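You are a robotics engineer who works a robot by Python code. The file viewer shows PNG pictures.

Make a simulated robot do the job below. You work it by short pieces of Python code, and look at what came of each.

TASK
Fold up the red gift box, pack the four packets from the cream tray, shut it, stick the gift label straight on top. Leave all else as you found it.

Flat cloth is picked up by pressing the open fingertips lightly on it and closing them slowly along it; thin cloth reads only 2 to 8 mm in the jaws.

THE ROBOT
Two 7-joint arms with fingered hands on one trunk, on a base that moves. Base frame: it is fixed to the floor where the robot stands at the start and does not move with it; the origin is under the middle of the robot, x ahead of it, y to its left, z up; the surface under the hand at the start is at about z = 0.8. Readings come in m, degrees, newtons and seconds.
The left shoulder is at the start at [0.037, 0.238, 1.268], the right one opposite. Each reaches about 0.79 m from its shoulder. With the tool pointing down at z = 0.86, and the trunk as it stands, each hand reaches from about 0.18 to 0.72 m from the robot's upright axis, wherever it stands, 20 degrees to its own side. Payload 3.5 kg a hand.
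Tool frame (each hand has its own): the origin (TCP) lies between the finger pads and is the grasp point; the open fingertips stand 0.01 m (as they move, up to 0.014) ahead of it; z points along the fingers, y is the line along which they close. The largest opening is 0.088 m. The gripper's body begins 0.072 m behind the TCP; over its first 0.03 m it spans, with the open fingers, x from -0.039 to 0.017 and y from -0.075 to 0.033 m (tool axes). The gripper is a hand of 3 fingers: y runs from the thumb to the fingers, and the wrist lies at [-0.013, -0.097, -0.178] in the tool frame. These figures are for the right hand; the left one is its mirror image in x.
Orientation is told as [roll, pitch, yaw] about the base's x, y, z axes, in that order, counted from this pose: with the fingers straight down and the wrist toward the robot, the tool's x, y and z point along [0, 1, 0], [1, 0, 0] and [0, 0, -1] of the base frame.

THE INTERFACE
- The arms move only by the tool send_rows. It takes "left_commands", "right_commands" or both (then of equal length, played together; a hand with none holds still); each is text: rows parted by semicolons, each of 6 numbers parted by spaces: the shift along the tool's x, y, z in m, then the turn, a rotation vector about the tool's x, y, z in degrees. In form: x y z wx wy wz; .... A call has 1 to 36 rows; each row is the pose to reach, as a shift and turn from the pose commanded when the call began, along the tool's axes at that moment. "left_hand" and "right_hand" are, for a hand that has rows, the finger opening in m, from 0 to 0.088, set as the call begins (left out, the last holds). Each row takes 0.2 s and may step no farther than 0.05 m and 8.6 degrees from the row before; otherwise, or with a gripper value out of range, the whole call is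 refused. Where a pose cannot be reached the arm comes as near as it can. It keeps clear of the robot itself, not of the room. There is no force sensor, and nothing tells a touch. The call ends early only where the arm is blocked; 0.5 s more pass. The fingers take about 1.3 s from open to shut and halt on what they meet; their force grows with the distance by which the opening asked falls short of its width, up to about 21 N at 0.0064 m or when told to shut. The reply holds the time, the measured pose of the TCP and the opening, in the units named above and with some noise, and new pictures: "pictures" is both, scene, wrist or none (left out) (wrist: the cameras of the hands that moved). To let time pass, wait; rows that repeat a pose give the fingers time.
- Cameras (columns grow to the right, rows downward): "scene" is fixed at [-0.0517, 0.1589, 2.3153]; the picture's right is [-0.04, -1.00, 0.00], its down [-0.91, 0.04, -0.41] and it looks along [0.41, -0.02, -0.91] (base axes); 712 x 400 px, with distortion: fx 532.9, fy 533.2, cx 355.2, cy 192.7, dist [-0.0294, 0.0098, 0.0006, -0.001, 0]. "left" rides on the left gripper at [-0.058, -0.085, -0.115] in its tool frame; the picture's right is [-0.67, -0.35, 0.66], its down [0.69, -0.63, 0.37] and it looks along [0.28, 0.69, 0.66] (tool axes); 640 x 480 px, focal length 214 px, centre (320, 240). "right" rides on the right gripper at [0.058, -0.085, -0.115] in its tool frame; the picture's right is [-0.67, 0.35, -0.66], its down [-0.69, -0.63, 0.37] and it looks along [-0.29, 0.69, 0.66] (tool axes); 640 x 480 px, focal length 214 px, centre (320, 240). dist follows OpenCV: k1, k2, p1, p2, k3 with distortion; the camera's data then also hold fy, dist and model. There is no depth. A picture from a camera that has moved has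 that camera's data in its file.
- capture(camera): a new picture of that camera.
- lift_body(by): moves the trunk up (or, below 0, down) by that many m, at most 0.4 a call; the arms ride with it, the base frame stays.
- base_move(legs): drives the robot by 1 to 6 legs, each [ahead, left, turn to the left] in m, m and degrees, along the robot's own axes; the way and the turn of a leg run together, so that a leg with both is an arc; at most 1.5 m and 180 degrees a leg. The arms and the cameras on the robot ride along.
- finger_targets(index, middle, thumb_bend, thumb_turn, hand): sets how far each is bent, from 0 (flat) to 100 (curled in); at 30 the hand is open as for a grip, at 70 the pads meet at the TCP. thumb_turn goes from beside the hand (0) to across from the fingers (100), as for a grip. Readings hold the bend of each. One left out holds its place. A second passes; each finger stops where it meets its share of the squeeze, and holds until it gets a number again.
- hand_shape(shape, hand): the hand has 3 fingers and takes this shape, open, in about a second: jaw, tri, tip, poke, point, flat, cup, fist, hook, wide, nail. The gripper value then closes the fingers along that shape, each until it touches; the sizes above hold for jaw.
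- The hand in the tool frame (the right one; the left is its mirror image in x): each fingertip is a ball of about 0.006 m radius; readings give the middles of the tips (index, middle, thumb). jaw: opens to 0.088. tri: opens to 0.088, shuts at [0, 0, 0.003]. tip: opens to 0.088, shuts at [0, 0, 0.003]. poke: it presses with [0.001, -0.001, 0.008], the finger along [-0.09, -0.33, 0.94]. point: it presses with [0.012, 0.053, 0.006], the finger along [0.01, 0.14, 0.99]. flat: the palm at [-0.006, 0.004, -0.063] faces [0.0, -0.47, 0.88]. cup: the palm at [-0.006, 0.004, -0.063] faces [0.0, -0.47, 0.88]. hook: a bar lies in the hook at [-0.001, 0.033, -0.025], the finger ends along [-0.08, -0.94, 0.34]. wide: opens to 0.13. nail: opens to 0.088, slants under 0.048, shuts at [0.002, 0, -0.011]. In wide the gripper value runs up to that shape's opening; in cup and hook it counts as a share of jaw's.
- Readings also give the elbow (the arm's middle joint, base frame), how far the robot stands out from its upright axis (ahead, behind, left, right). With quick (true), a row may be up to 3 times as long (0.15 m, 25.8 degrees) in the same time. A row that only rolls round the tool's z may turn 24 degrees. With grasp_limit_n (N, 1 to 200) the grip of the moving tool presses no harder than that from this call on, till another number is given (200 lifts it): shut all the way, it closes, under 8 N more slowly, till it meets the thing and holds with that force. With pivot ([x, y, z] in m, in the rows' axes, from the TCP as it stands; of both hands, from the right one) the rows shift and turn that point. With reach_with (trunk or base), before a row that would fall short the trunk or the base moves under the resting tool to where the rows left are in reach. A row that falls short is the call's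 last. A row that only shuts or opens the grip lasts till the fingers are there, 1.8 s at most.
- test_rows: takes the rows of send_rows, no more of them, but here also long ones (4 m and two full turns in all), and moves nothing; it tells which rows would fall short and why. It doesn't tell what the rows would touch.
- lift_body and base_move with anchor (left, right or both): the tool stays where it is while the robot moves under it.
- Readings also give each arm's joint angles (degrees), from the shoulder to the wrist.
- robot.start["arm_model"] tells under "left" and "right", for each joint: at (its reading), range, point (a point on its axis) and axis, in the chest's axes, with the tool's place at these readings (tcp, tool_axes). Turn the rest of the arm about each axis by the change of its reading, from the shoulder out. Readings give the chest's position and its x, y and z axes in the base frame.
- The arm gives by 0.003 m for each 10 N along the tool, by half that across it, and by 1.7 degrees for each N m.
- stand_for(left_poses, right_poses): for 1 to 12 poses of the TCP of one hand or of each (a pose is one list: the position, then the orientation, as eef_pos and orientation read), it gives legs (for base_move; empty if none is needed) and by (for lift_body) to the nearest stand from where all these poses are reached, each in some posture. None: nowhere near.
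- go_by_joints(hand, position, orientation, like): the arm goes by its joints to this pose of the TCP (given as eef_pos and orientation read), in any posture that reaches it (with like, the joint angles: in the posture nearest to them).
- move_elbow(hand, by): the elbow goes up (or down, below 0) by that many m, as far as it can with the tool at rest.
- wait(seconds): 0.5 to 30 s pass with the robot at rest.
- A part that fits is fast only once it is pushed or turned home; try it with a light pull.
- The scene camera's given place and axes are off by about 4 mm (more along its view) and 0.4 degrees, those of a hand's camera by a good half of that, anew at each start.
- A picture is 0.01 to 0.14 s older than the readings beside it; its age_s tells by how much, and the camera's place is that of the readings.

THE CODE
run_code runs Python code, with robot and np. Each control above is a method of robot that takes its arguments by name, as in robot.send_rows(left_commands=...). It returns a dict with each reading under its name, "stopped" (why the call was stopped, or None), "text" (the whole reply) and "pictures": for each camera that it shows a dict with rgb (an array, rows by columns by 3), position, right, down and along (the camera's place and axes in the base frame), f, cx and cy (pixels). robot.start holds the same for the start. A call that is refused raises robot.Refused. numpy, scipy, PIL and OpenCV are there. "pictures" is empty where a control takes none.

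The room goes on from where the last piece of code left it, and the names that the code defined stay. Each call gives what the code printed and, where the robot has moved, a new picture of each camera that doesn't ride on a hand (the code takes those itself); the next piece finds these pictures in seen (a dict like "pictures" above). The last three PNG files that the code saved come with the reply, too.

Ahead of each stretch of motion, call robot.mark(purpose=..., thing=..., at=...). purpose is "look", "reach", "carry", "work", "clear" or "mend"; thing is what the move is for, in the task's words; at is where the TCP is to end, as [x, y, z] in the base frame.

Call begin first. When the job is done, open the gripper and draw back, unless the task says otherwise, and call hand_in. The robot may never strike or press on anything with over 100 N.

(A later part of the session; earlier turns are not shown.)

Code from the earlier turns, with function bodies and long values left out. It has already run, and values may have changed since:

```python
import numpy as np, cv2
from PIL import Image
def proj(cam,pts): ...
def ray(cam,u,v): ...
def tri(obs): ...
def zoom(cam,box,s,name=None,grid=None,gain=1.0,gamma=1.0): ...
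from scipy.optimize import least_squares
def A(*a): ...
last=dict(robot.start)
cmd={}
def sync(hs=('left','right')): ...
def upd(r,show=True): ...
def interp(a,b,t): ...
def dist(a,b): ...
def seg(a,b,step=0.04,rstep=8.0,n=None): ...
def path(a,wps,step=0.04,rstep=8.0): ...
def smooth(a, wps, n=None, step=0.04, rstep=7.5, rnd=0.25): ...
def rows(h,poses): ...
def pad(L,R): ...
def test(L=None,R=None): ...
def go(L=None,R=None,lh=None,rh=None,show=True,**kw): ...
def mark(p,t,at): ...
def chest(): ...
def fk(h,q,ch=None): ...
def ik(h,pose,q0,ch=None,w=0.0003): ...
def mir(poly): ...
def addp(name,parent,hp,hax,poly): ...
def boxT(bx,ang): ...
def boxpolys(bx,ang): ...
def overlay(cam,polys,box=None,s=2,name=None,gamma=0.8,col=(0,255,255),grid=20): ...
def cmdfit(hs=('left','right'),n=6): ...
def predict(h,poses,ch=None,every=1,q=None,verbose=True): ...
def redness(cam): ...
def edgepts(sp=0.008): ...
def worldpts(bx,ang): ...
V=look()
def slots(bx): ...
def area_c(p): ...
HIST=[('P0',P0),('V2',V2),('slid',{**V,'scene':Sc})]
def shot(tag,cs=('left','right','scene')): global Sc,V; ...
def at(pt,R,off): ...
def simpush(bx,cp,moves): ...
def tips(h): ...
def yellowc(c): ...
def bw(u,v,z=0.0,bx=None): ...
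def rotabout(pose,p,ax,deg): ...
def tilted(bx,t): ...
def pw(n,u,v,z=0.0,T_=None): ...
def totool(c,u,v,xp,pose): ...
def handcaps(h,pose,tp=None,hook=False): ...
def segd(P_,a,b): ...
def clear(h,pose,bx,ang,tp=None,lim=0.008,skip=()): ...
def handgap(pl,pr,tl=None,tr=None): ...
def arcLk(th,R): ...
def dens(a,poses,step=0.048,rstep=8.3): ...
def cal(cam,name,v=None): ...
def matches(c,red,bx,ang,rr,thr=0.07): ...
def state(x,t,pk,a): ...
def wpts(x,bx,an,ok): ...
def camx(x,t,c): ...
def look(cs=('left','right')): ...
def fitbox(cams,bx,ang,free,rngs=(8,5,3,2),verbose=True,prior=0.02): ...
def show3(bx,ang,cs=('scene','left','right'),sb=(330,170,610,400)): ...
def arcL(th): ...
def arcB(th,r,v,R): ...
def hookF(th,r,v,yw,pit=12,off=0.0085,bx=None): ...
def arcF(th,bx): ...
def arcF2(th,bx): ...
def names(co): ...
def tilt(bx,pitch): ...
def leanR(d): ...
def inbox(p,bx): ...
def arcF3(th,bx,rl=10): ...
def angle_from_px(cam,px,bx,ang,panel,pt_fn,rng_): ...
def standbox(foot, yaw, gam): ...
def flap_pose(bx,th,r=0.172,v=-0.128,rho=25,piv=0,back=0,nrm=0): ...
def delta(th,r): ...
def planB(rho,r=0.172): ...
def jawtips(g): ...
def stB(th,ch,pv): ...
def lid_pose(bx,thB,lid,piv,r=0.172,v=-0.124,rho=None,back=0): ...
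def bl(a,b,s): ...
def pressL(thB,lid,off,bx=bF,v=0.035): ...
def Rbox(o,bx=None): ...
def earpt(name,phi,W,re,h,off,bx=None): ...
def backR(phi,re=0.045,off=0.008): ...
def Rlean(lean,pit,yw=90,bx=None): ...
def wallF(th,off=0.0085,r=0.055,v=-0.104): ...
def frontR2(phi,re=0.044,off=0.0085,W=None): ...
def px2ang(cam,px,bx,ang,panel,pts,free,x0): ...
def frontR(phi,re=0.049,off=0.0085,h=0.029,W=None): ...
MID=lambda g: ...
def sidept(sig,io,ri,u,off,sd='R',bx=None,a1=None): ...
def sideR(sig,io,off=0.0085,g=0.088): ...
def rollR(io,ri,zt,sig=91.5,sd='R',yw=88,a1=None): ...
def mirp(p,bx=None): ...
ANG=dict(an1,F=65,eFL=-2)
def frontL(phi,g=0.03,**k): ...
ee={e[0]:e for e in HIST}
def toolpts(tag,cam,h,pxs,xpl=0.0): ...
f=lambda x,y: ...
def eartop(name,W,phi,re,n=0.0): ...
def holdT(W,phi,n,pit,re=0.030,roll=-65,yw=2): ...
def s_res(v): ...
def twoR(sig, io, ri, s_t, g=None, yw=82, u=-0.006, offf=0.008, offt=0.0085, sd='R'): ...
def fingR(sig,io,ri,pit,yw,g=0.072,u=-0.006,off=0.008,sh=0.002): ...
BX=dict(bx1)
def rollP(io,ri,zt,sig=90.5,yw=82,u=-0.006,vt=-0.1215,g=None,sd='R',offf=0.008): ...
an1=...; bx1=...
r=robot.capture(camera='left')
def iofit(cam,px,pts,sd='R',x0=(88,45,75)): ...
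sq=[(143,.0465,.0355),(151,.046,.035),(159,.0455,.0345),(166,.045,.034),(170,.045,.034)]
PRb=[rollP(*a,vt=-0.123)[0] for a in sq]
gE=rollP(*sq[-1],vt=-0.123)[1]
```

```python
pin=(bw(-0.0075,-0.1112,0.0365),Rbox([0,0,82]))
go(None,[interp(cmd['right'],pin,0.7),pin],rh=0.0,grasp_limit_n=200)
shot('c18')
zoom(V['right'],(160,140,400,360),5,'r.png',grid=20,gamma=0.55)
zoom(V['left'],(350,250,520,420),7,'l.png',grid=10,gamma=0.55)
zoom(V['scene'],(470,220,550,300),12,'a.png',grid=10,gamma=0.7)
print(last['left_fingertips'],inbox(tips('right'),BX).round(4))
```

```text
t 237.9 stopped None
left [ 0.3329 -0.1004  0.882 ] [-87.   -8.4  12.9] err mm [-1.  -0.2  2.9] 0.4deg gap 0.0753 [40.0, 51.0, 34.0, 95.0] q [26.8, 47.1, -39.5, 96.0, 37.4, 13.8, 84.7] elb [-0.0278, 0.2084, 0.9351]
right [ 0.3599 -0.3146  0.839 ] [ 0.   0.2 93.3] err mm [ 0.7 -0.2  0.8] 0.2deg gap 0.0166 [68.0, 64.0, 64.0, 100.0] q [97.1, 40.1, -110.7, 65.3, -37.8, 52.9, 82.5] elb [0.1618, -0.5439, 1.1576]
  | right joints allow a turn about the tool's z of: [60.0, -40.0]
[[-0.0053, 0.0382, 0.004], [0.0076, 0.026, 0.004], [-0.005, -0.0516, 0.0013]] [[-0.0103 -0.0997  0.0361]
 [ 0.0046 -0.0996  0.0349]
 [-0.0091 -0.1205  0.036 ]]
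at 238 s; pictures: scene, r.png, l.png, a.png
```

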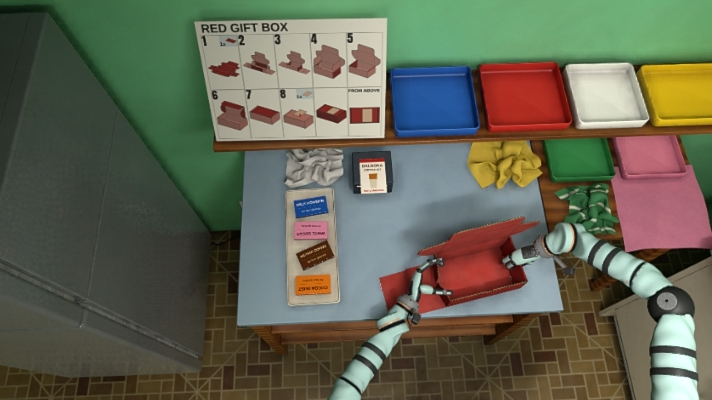

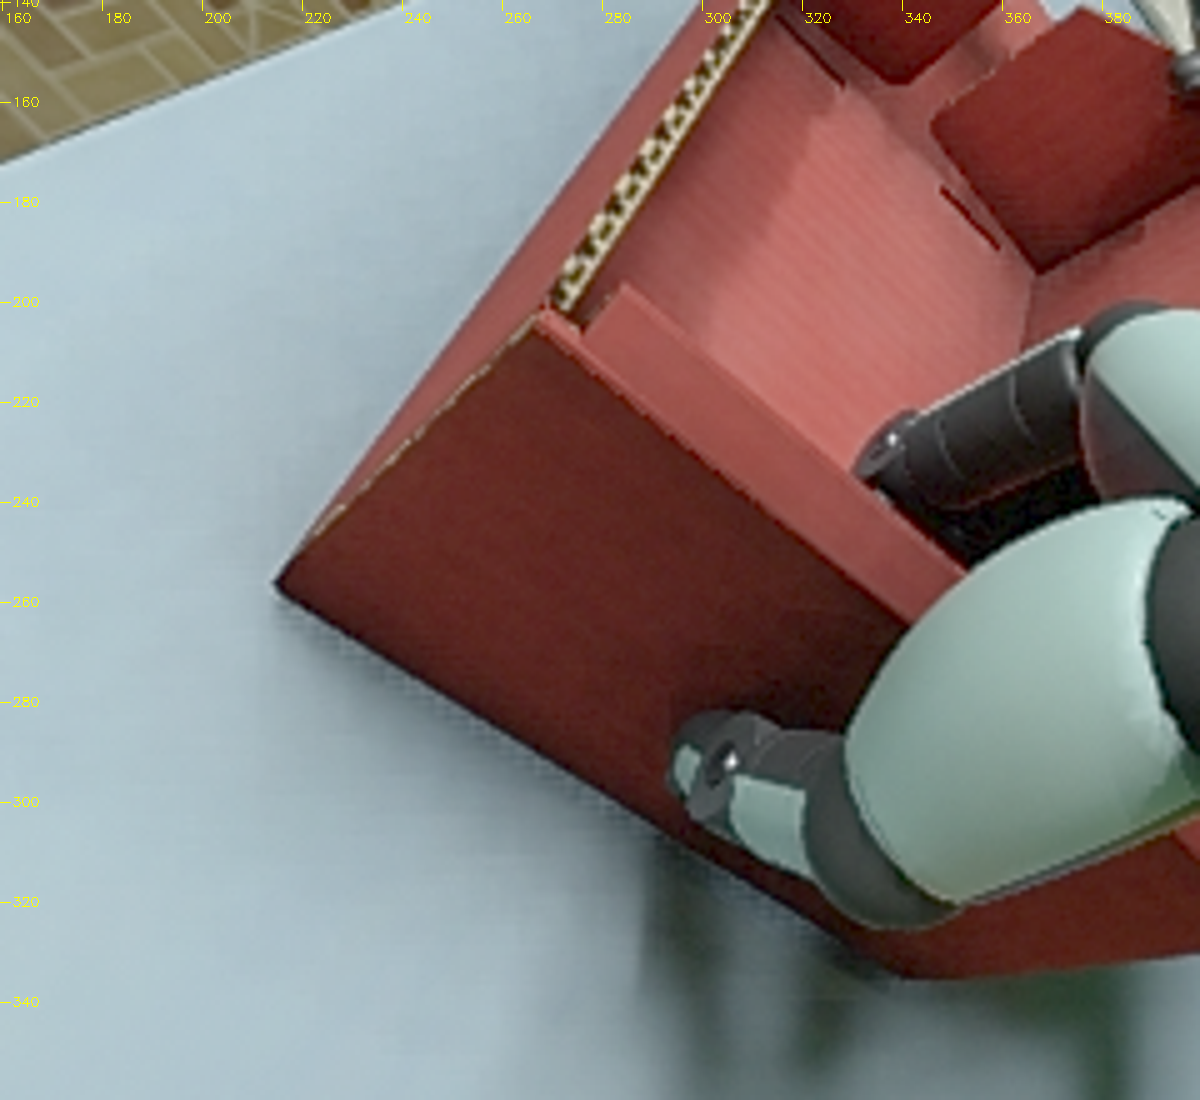

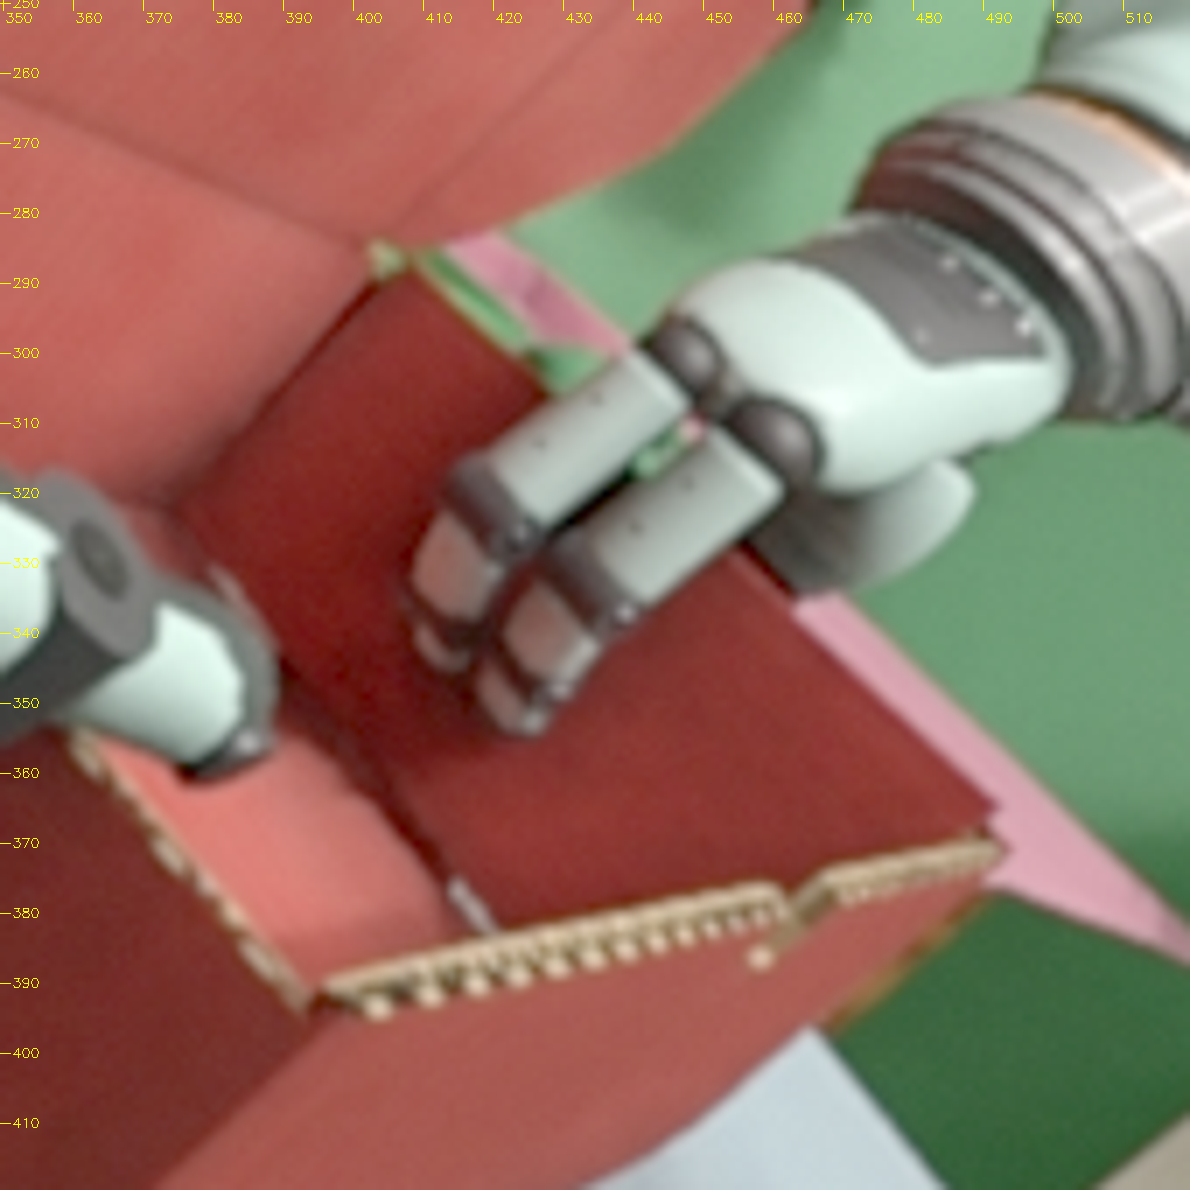

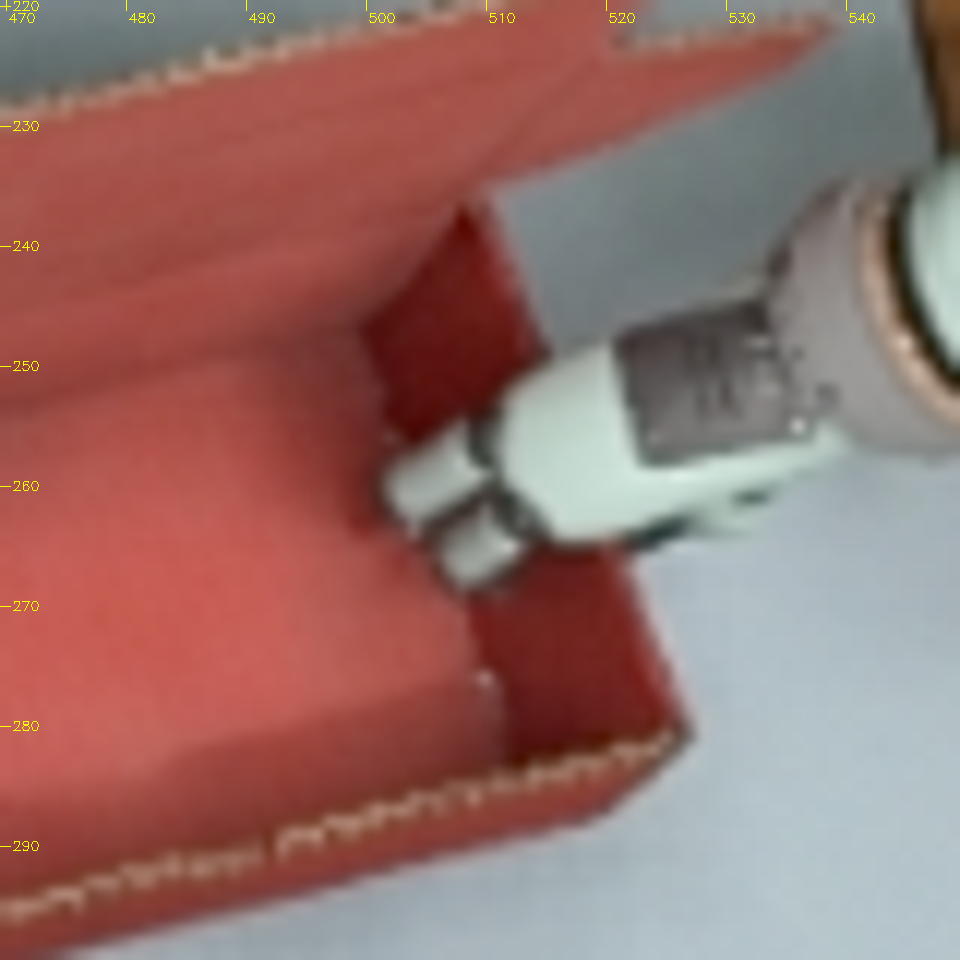

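```python
p=cmd['right']
go(None,[(p[0]+A(0,0,-0.003),p[1]),(p[0]+A(0,0,-0.007),p[1]),(p[0]+A(0,0,-0.010),p[1])])
shot('c19')
zoom(V['right'],(160,140,400,360),5,'r.png',grid=20,gamma=0.55)
zoom(V['left'],(350,250,520,420),7,'l.png',grid=10,gamma=0.55)
zoom(V['scene'],(470,220,550,300),12,'a.png',grid=10,gamma=0.7)
print(last['left_fingertips'],inbox(tips('right'),BX).round(4));print(last['text'][-600:])
```

```text
t 238.8 stopped None
left [ 0.3325 -0.1007  0.8821] [-87.   -8.4  12.9] err mm [-1.4 -0.5  3. ] 0.4deg gap 0.0752 [40.0, 51.0, 34.0, 95.0] q [26.9, 47.1, -39.7, 95.7, 37.3, 14.0, 84.8] elb [-0.0334, 0.2096, 0.9298]
right [ 0.3609 -0.3152  0.8351] [-0.3  0.  93.3] err mm [ 1.7 -0.8  6.9] 0.3deg gap 0.0156 [71.0, 69.0, 64.0, 100.0] q [96.2, 39.7, -110.4, 64.4, -37.7, 52.7, 82.0] elb [0.1614, -0.5418, 1.1481]
  | right joints allow a turn about the tool's z of: [60.0, -40.0]
[[-0.0053, 0.0382, 0.004], [0.0076, 0.026, 0.004], [-0.005, -0.0516, 0.0013]] [[-0.0096 -0.1038  0.0338]
 [ 0.0041 -0.1034  0.0323]
 [-0.0076 -0.12    0.0334]]
nger_gap: 0.0156
right_shape: jaw
right_bend: [71.0, 69.0, 64.0, 100.0]
right_fingertips: [[0.0047, 0.0079, -0.0004], [-0.0088, 0.0102, 0.0011], [0.0005, -0.0079, 0.0]]
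right_joint angles: [96.2, 39.7, -110.4, 64.4, -37.7, 52.7, 82.0]
right_elbow: [0.1614, -0.5418, 1.1481]
right joints allow a turn about the tool's z of: [60.0, -40.0]
trunk travel left (down, up): [-0.215, 0.24]
robot x, y, heading: [-0.2097, -0.2278, 0.3]
stands out: [0.636, 0.26, 0.514, 0.392]
chest position: [-0.1929, -0.2291, 1.1377]
chest axes: [[0.9883, 0.0013, -0.1525], [-0.0013, 1.0, 0.0003], [0.1525, -0.0001, 0.9883]]
at 239 s; pictures: scene, r.png, l.png, a.png
```

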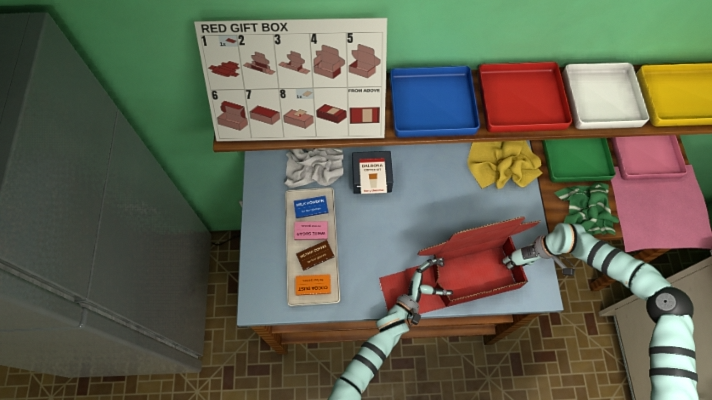

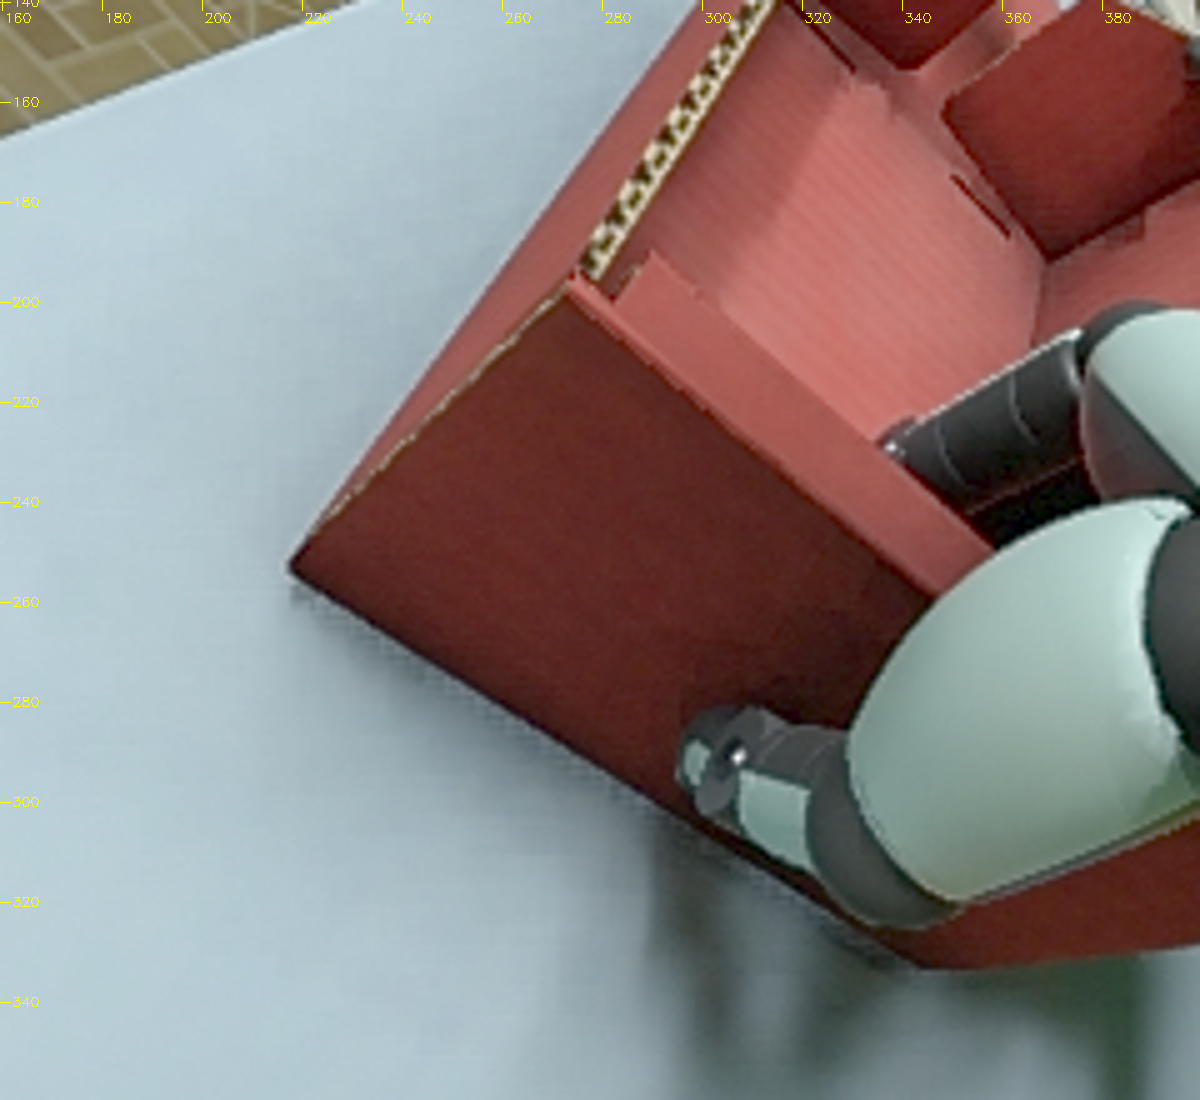

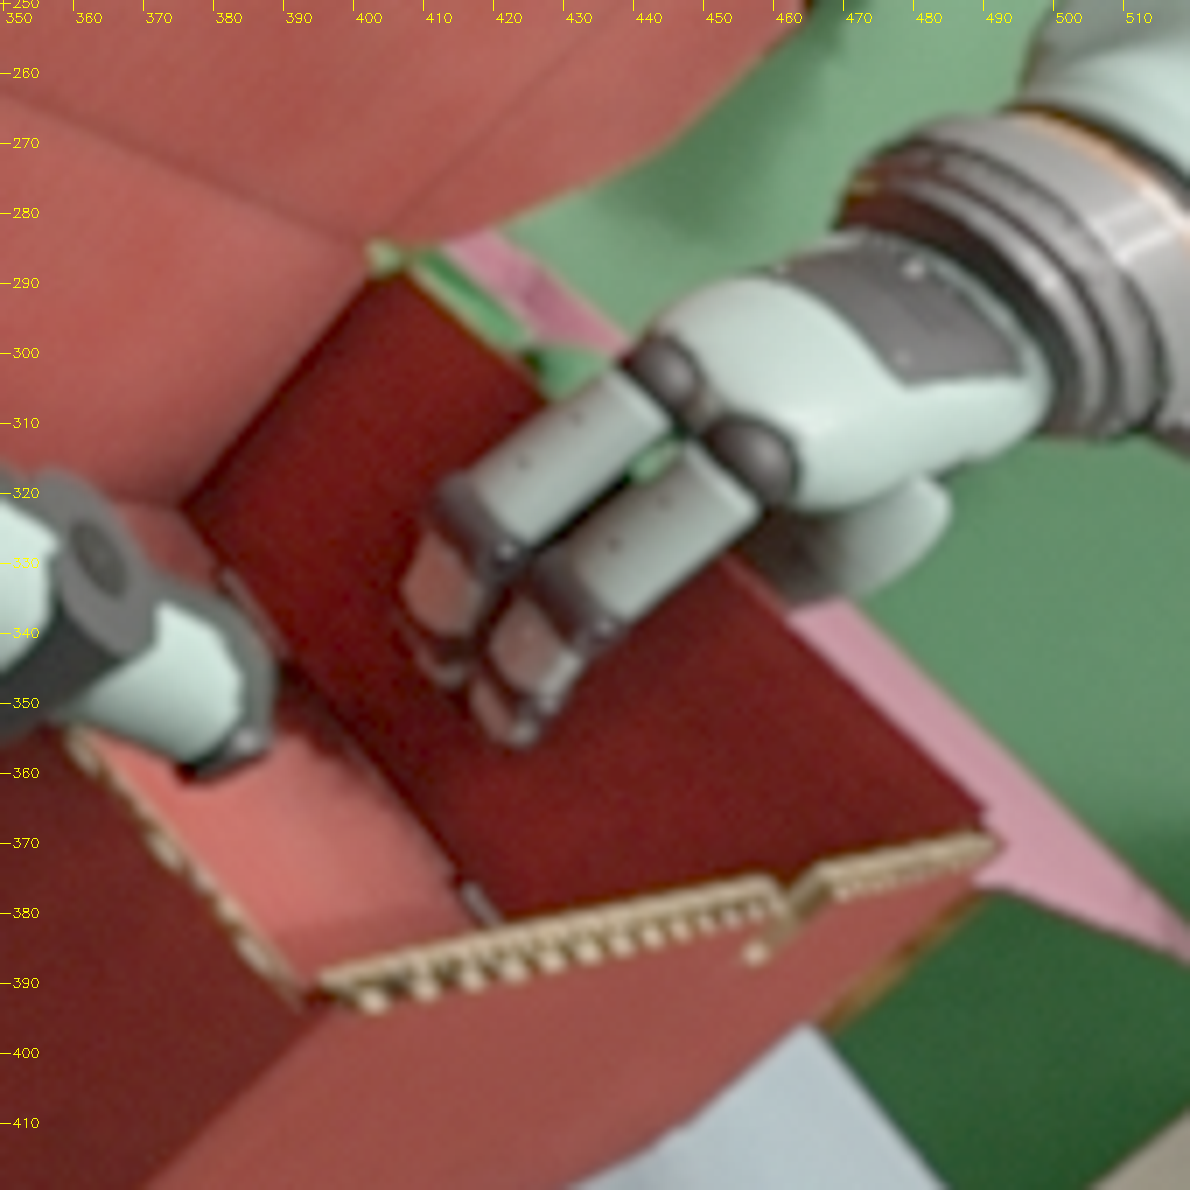

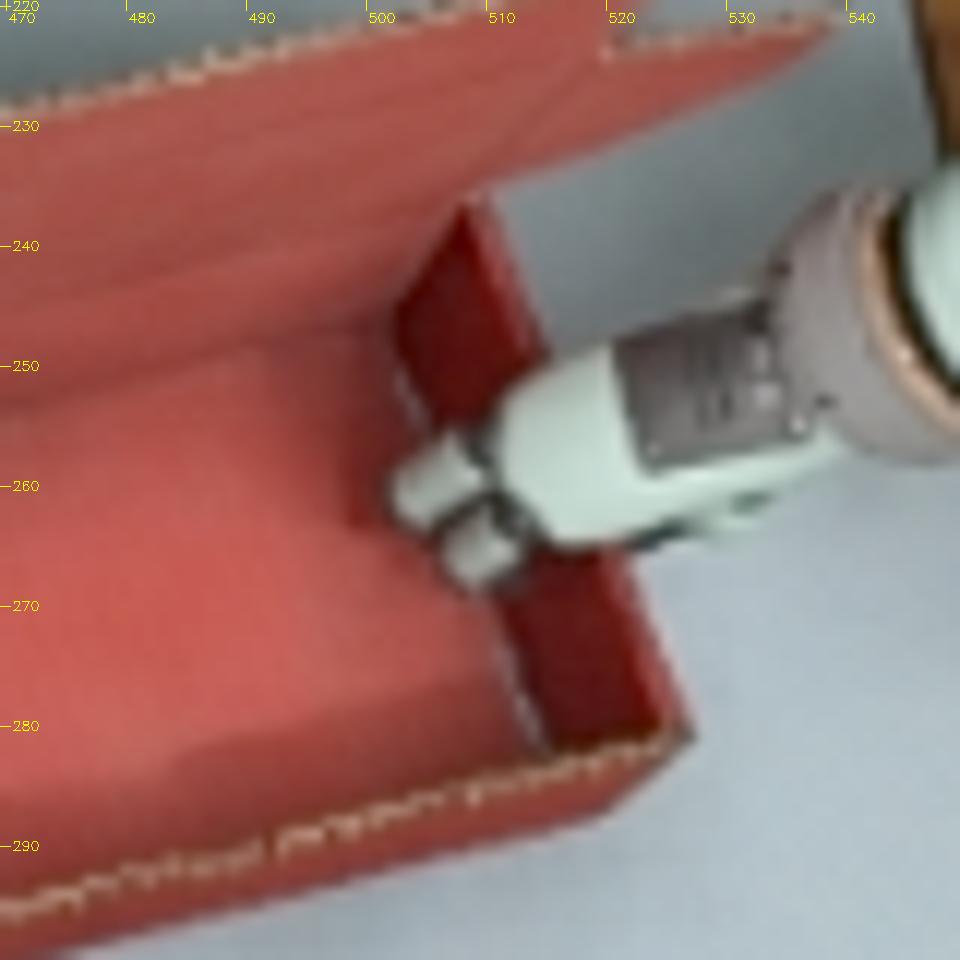

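```python
print(last['text'])
ee={e[0]:e for e in HIST}
for tag,pr,pl,po in(('c17',(282.5,200),(494,365),(265.5,206)),('c18',(284.5,196.5),(492.5,364.5),(267,202.5)),('c19',(289.5,190),(490.5,365),(272.5,196.5))):
    vv=ee[tag][1];P_,e=tri([(vv['right'],*pr),(vv['left'],*pl)]);print(tag,inbox(P_,BX).round(4),np.round(e,4))
    d=ray(vv['right'],*po);o=inbox(vv['right']['position'],BX);dl=d@boxT(BX,{})['base'][0];t=(-0.0677-o[0])/dl[0];print('  side top',(o+t*dl).round(4))
    d=ray(vv['right'],*pr);dl=d@boxT(BX,{})['base'][0];t=(-0.064-o[0])/dl[0];print('  spine inner',(o+t*dl).round(4))
ims=[zoom(ee[t][1]['left'],(370,310,430,390),10,None,gamma=0.5) for t in('c18','c19')]
Image.fromarray(np.hstack(ims)).save('a.png')
```

```text
clock: 238.8
left_eef_pos: [0.3325, -0.1007, 0.8821]
left_orientation: [-87.0, -8.4, 12.9]
left_finger_gap: 0.0752
left_shape: fingers
left_bend: [40.0, 51.0, 34.0, 95.0]
left_fingertips: [[-0.0053, 0.0382, 0.004], [0.0076, 0.026, 0.004], [-0.005, -0.0516, 0.0013]]
left_joint angles: [26.9, 47.1, -39.7, 95.7, 37.3, 14.0, 84.8]
left_elbow: [-0.0334, 0.2096, 0.9298]
right_eef_pos: [0.3609, -0.3152, 0.8351]
right_orientation: [-0.3, 0.0, 93.3]
right_finger_gap: 0.0156
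right_shape: jaw
right_bend: [71.0, 69.0, 64.0, 100.0]
right_fingertips: [[0.0047, 0.0079, -0.0004], [-0.0088, 0.0102, 0.0011], [0.0005, -0.0079, 0.0]]
right_joint angles: [96.2, 39.7, -110.4, 64.4, -37.7, 52.7, 82.0]
right_elbow: [0.1614, -0.5418, 1.1481]
right joints allow a turn about the tool's z of: [60.0, -40.0]
trunk travel left (down, up): [-0.215, 0.24]
robot x, y, heading: [-0.2097, -0.2278, 0.3]
stands out: [0.636, 0.26, 0.514, 0.392]
chest position: [-0.1929, -0.2291, 1.1377]
chest axes: [[0.9883, 0.0013, -0.1525], [-0.0013, 1.0, 0.0003], [0.1525, -0.0001, 0.9883]]
c17 [-0.063  -0.1107  0.0833] [0.0006 0.0006]
  side top [-0.0677 -0.1138  0.0756]
  spine inner [-0.064  -0.1125  0.0847]
c18 [-0.0612 -0.1124  0.0825] [0.0002 0.0002]
  side top [-0.0677 -0.1314  0.0917]
  spine inner [-0.064  -0.1266  0.0956]
c19 [-0.0614 -0.1093  0.081 ] [0.0003 0.0003]
  side top [-0.0677 -0.1277  0.0884]
  spine inner [-0.064  -0.1217  0.0916]
at 239 s; pictures: a.png
```

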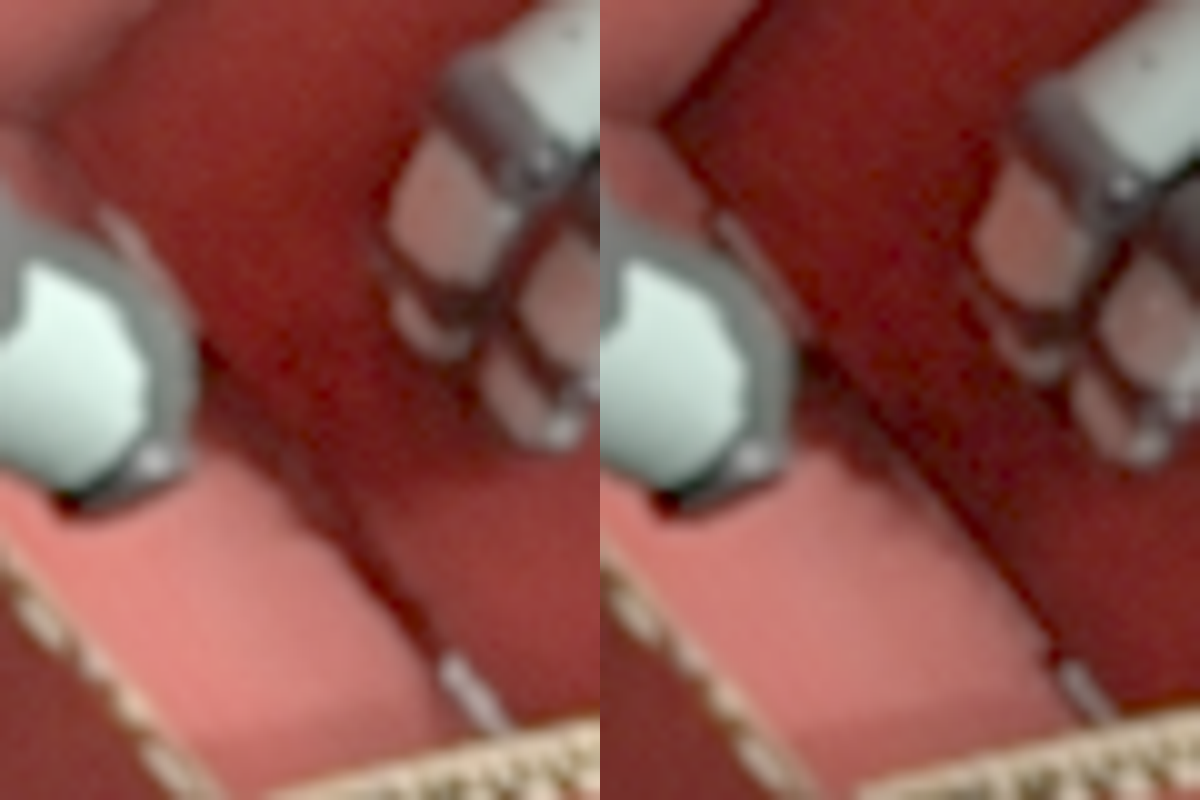

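```python
p=cmd['right']
go(None,[(p[0]+A(0,0,-0.004),p[1]),(p[0]+A(0,0,-0.007),p[1])])
shot('c20')
zoom(V['right'],(160,140,400,360),5,'r.png',grid=20,gamma=0.55)
zoom(V['left'],(350,250,520,420),7,'l.png',grid=10,gamma=0.55)
ims=[zoom(c,(370,310,430,390),10,None,gamma=0.5) for c in(ee['c19'][1]['left'],V['left'])]
Image.fromarray(np.hstack(ims)).save('a.png')
print(last['left_fingertips'],inbox(tips('right'),BX).round(4))
```

```text
t 239.5 stopped None
left [ 0.3325 -0.1006  0.8821] [-87.   -8.4  12.9] err mm [-1.4 -0.4  3. ] 0.4deg gap 0.0751 [40.0, 51.0, 34.0, 95.0] q [27.0, 47.1, -39.7, 95.7, 37.3, 14.0, 84.8] elb [-0.0334, 0.2096, 0.9298]
right [ 0.36   -0.3143  0.8291] [-0.4  0.  93.1] err mm [0.8 0.1 7.9] 0.4deg gap 0.0152 [71.0, 69.0, 64.0, 100.0] q [95.4, 39.2, -110.3, 63.6, -37.7, 52.6, 81.6] elb [0.1625, -0.5415, 1.1456]
  | right joints allow a turn about the tool's z of: [60.0, -40.0]
[[-0.0053, 0.0382, 0.004], [0.0076, 0.026, 0.004], [-0.005, -0.0516, 0.0013]] [[-0.0099 -0.1035  0.0272]
 [ 0.0023 -0.1027  0.0263]
 [-0.0071 -0.1194  0.0278]]
at 240 s; pictures: scene, r.png, l.png, a.png
```

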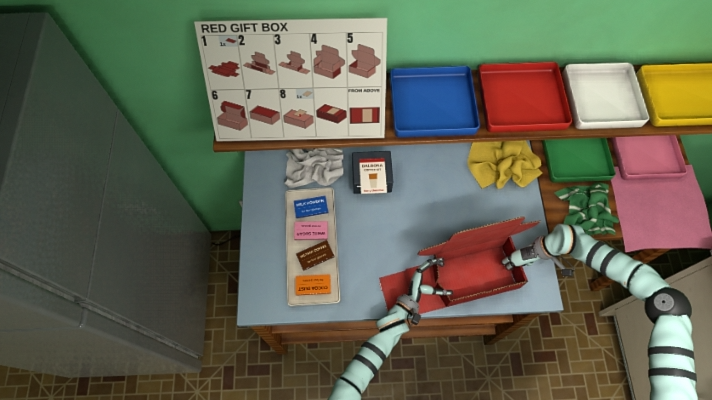

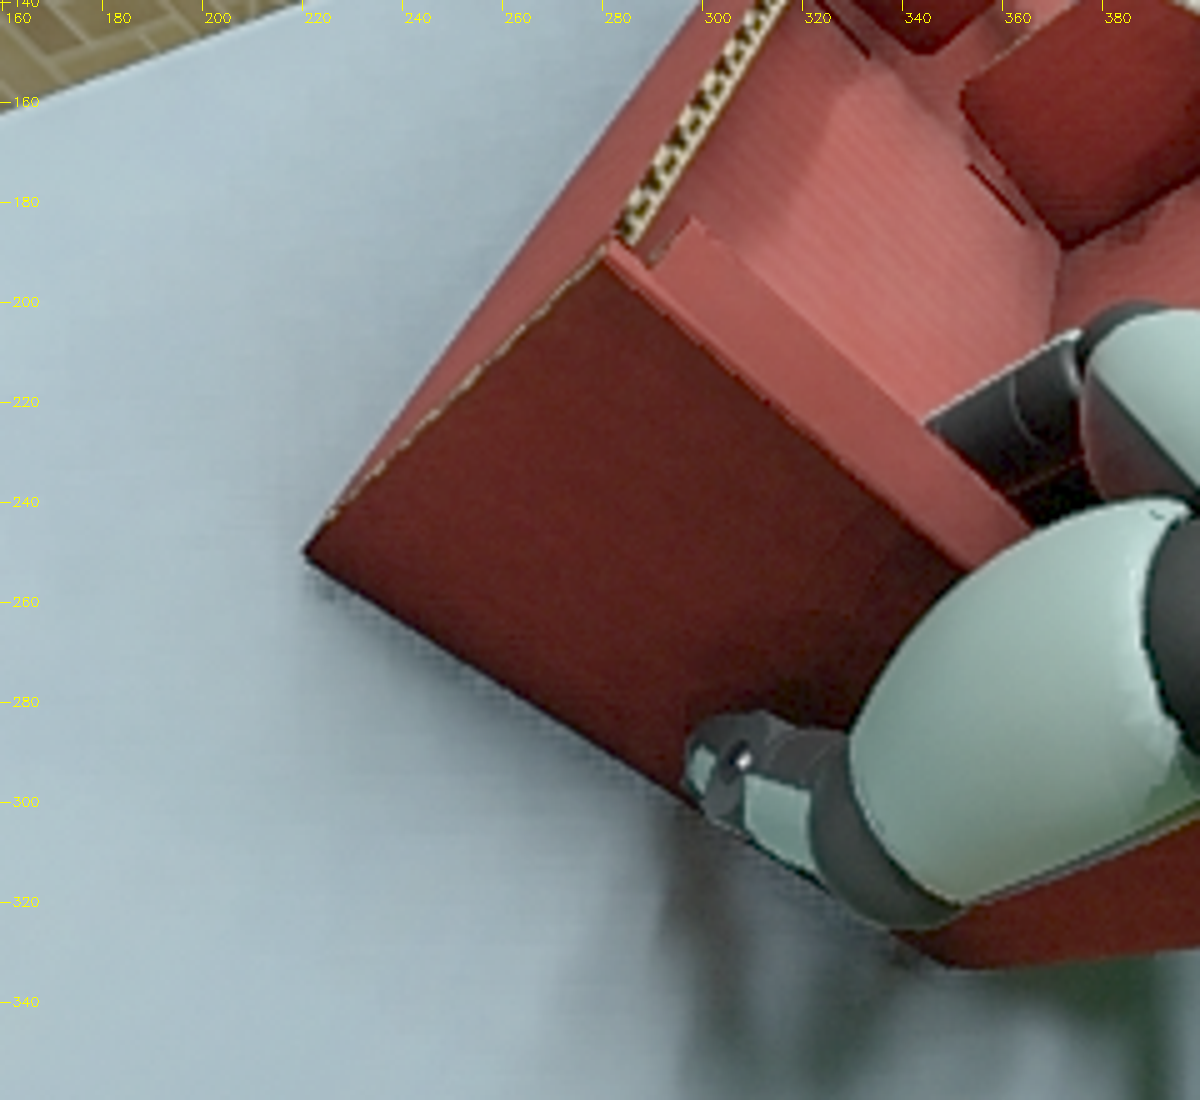

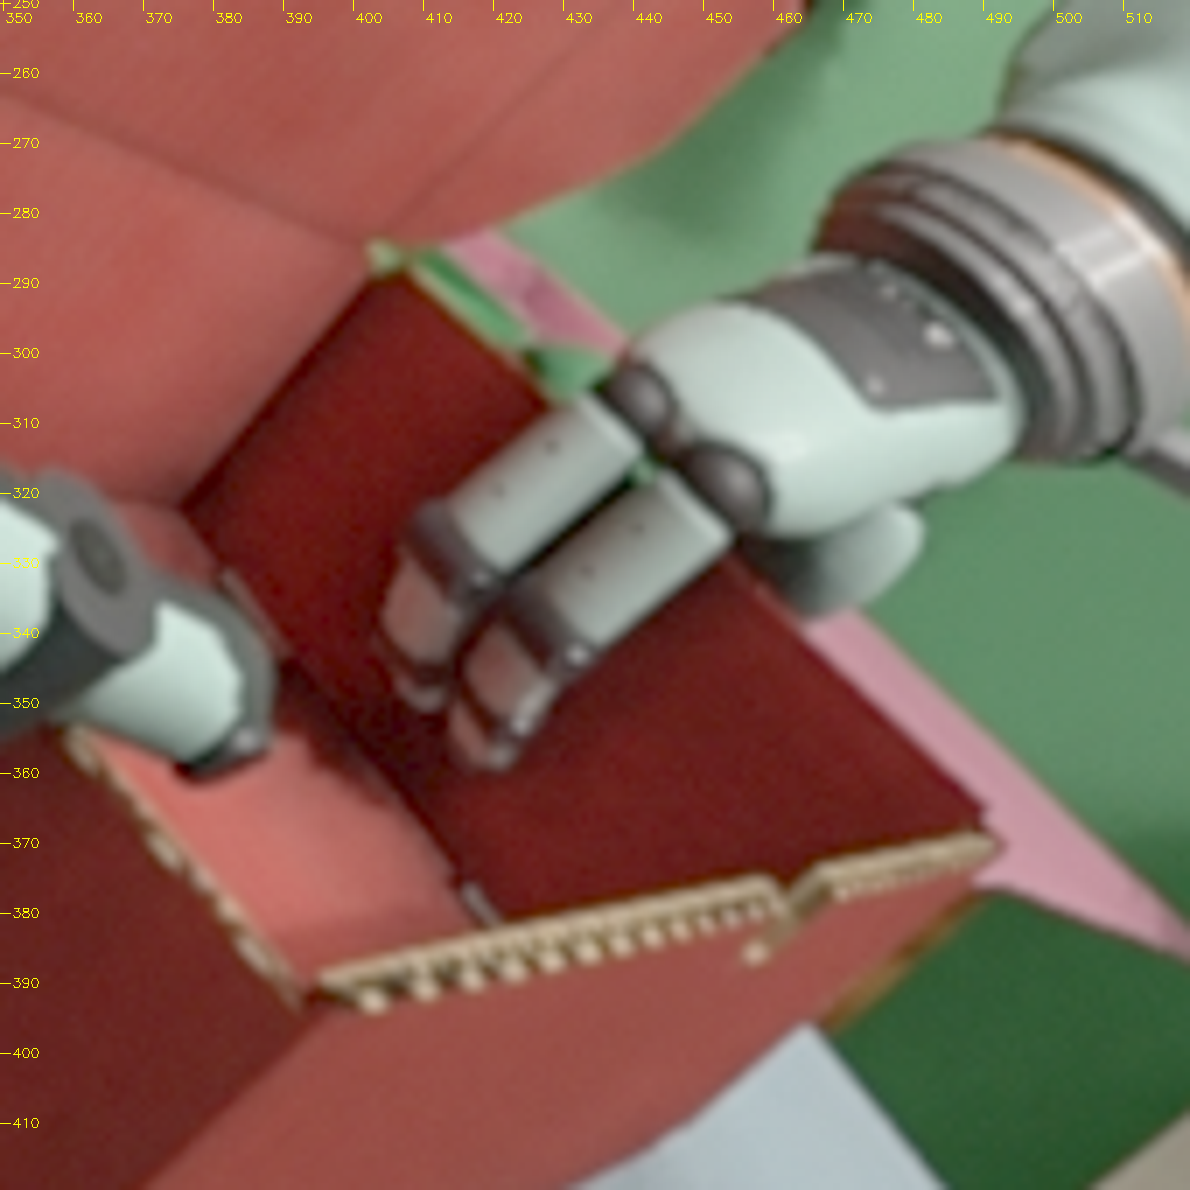

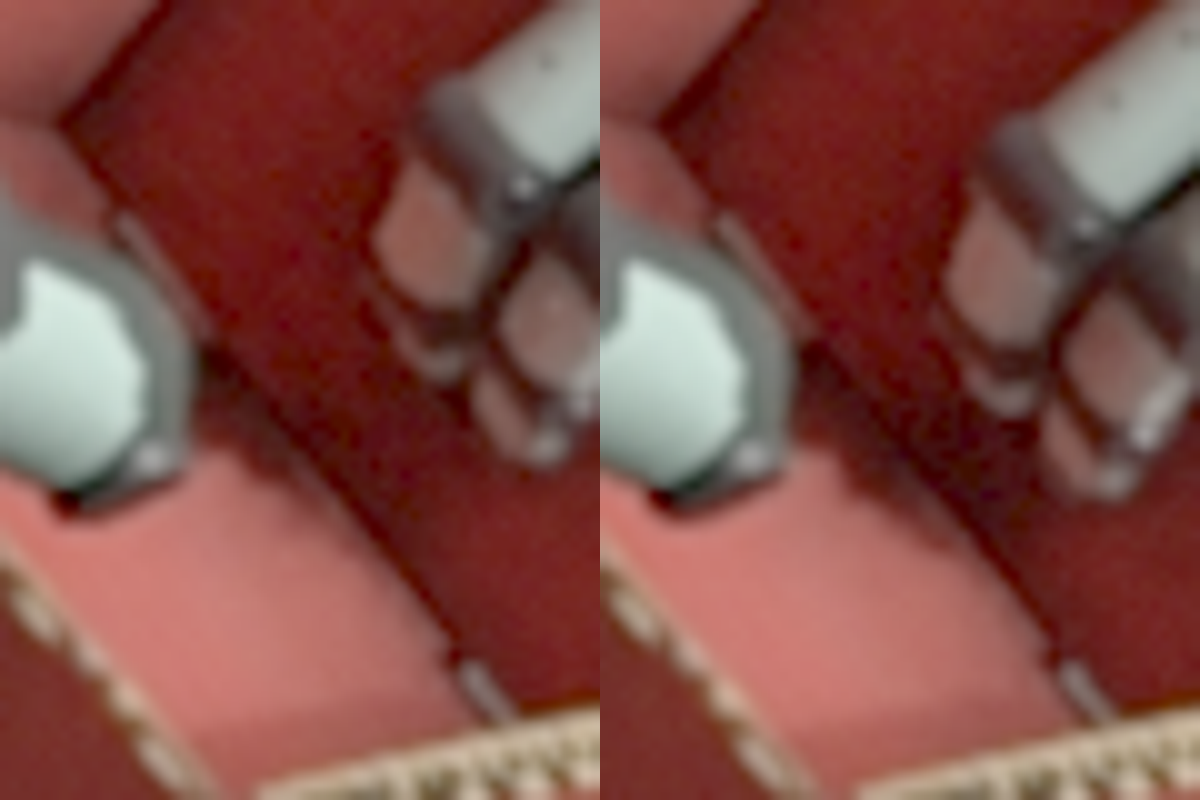

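```python
p=cmd['right']
go(None,[(p[0]+A(0,0,0.008),p[1]),(p[0]+A(0,0,0.012),p[1])],rh=0.028)
shot('c21')
zoom(V['right'],(160,140,400,360),5,'r.png',grid=20,gamma=0.55)
zoom(V['left'],(350,250,520,420),7,'l.png',grid=10,gamma=0.55)
zoom(V['scene'],(470,220,550,300),12,'a.png',grid=10,gamma=0.7)
print(last['left_fingertips'],inbox(tips('right'),BX).round(4))
```

```text
t 241.1 stopped None
left [ 0.3335 -0.1005  0.8829] [-87.   -8.4  12.9] err mm [-0.4 -0.3  3.8] 0.4deg gap 0.0752 [40.0, 52.0, 34.0, 94.0] q [26.7, 47.1, -39.4, 96.1, 37.4, 13.8, 84.7] elb [-0.0331, 0.2061, 0.9314]
right [ 0.3591 -0.3148  0.8344] [-0.1  0.1 93.2] err mm [-0.1 -0.4  1.2] 0.1deg gap 0.0308 [56.0, 54.0, 57.0, 100.0] q [96.3, 40.1, -110.5, 65.1, -37.8, 52.5, 82.2] elb [0.1617, -0.5427, 1.1532]
  | right joints allow a turn about the tool's z of: [60.0, -40.0]
[[-0.0053, 0.0382, 0.004], [0.0076, 0.026, 0.004], [-0.0051, -0.0534, 0.0]] [[-0.0097 -0.0908  0.0292]
 [ 0.0058 -0.0895  0.0298]
 [-0.0104 -0.1321  0.0304]]
at 241 s; pictures: scene, r.png, l.png, a.png
```

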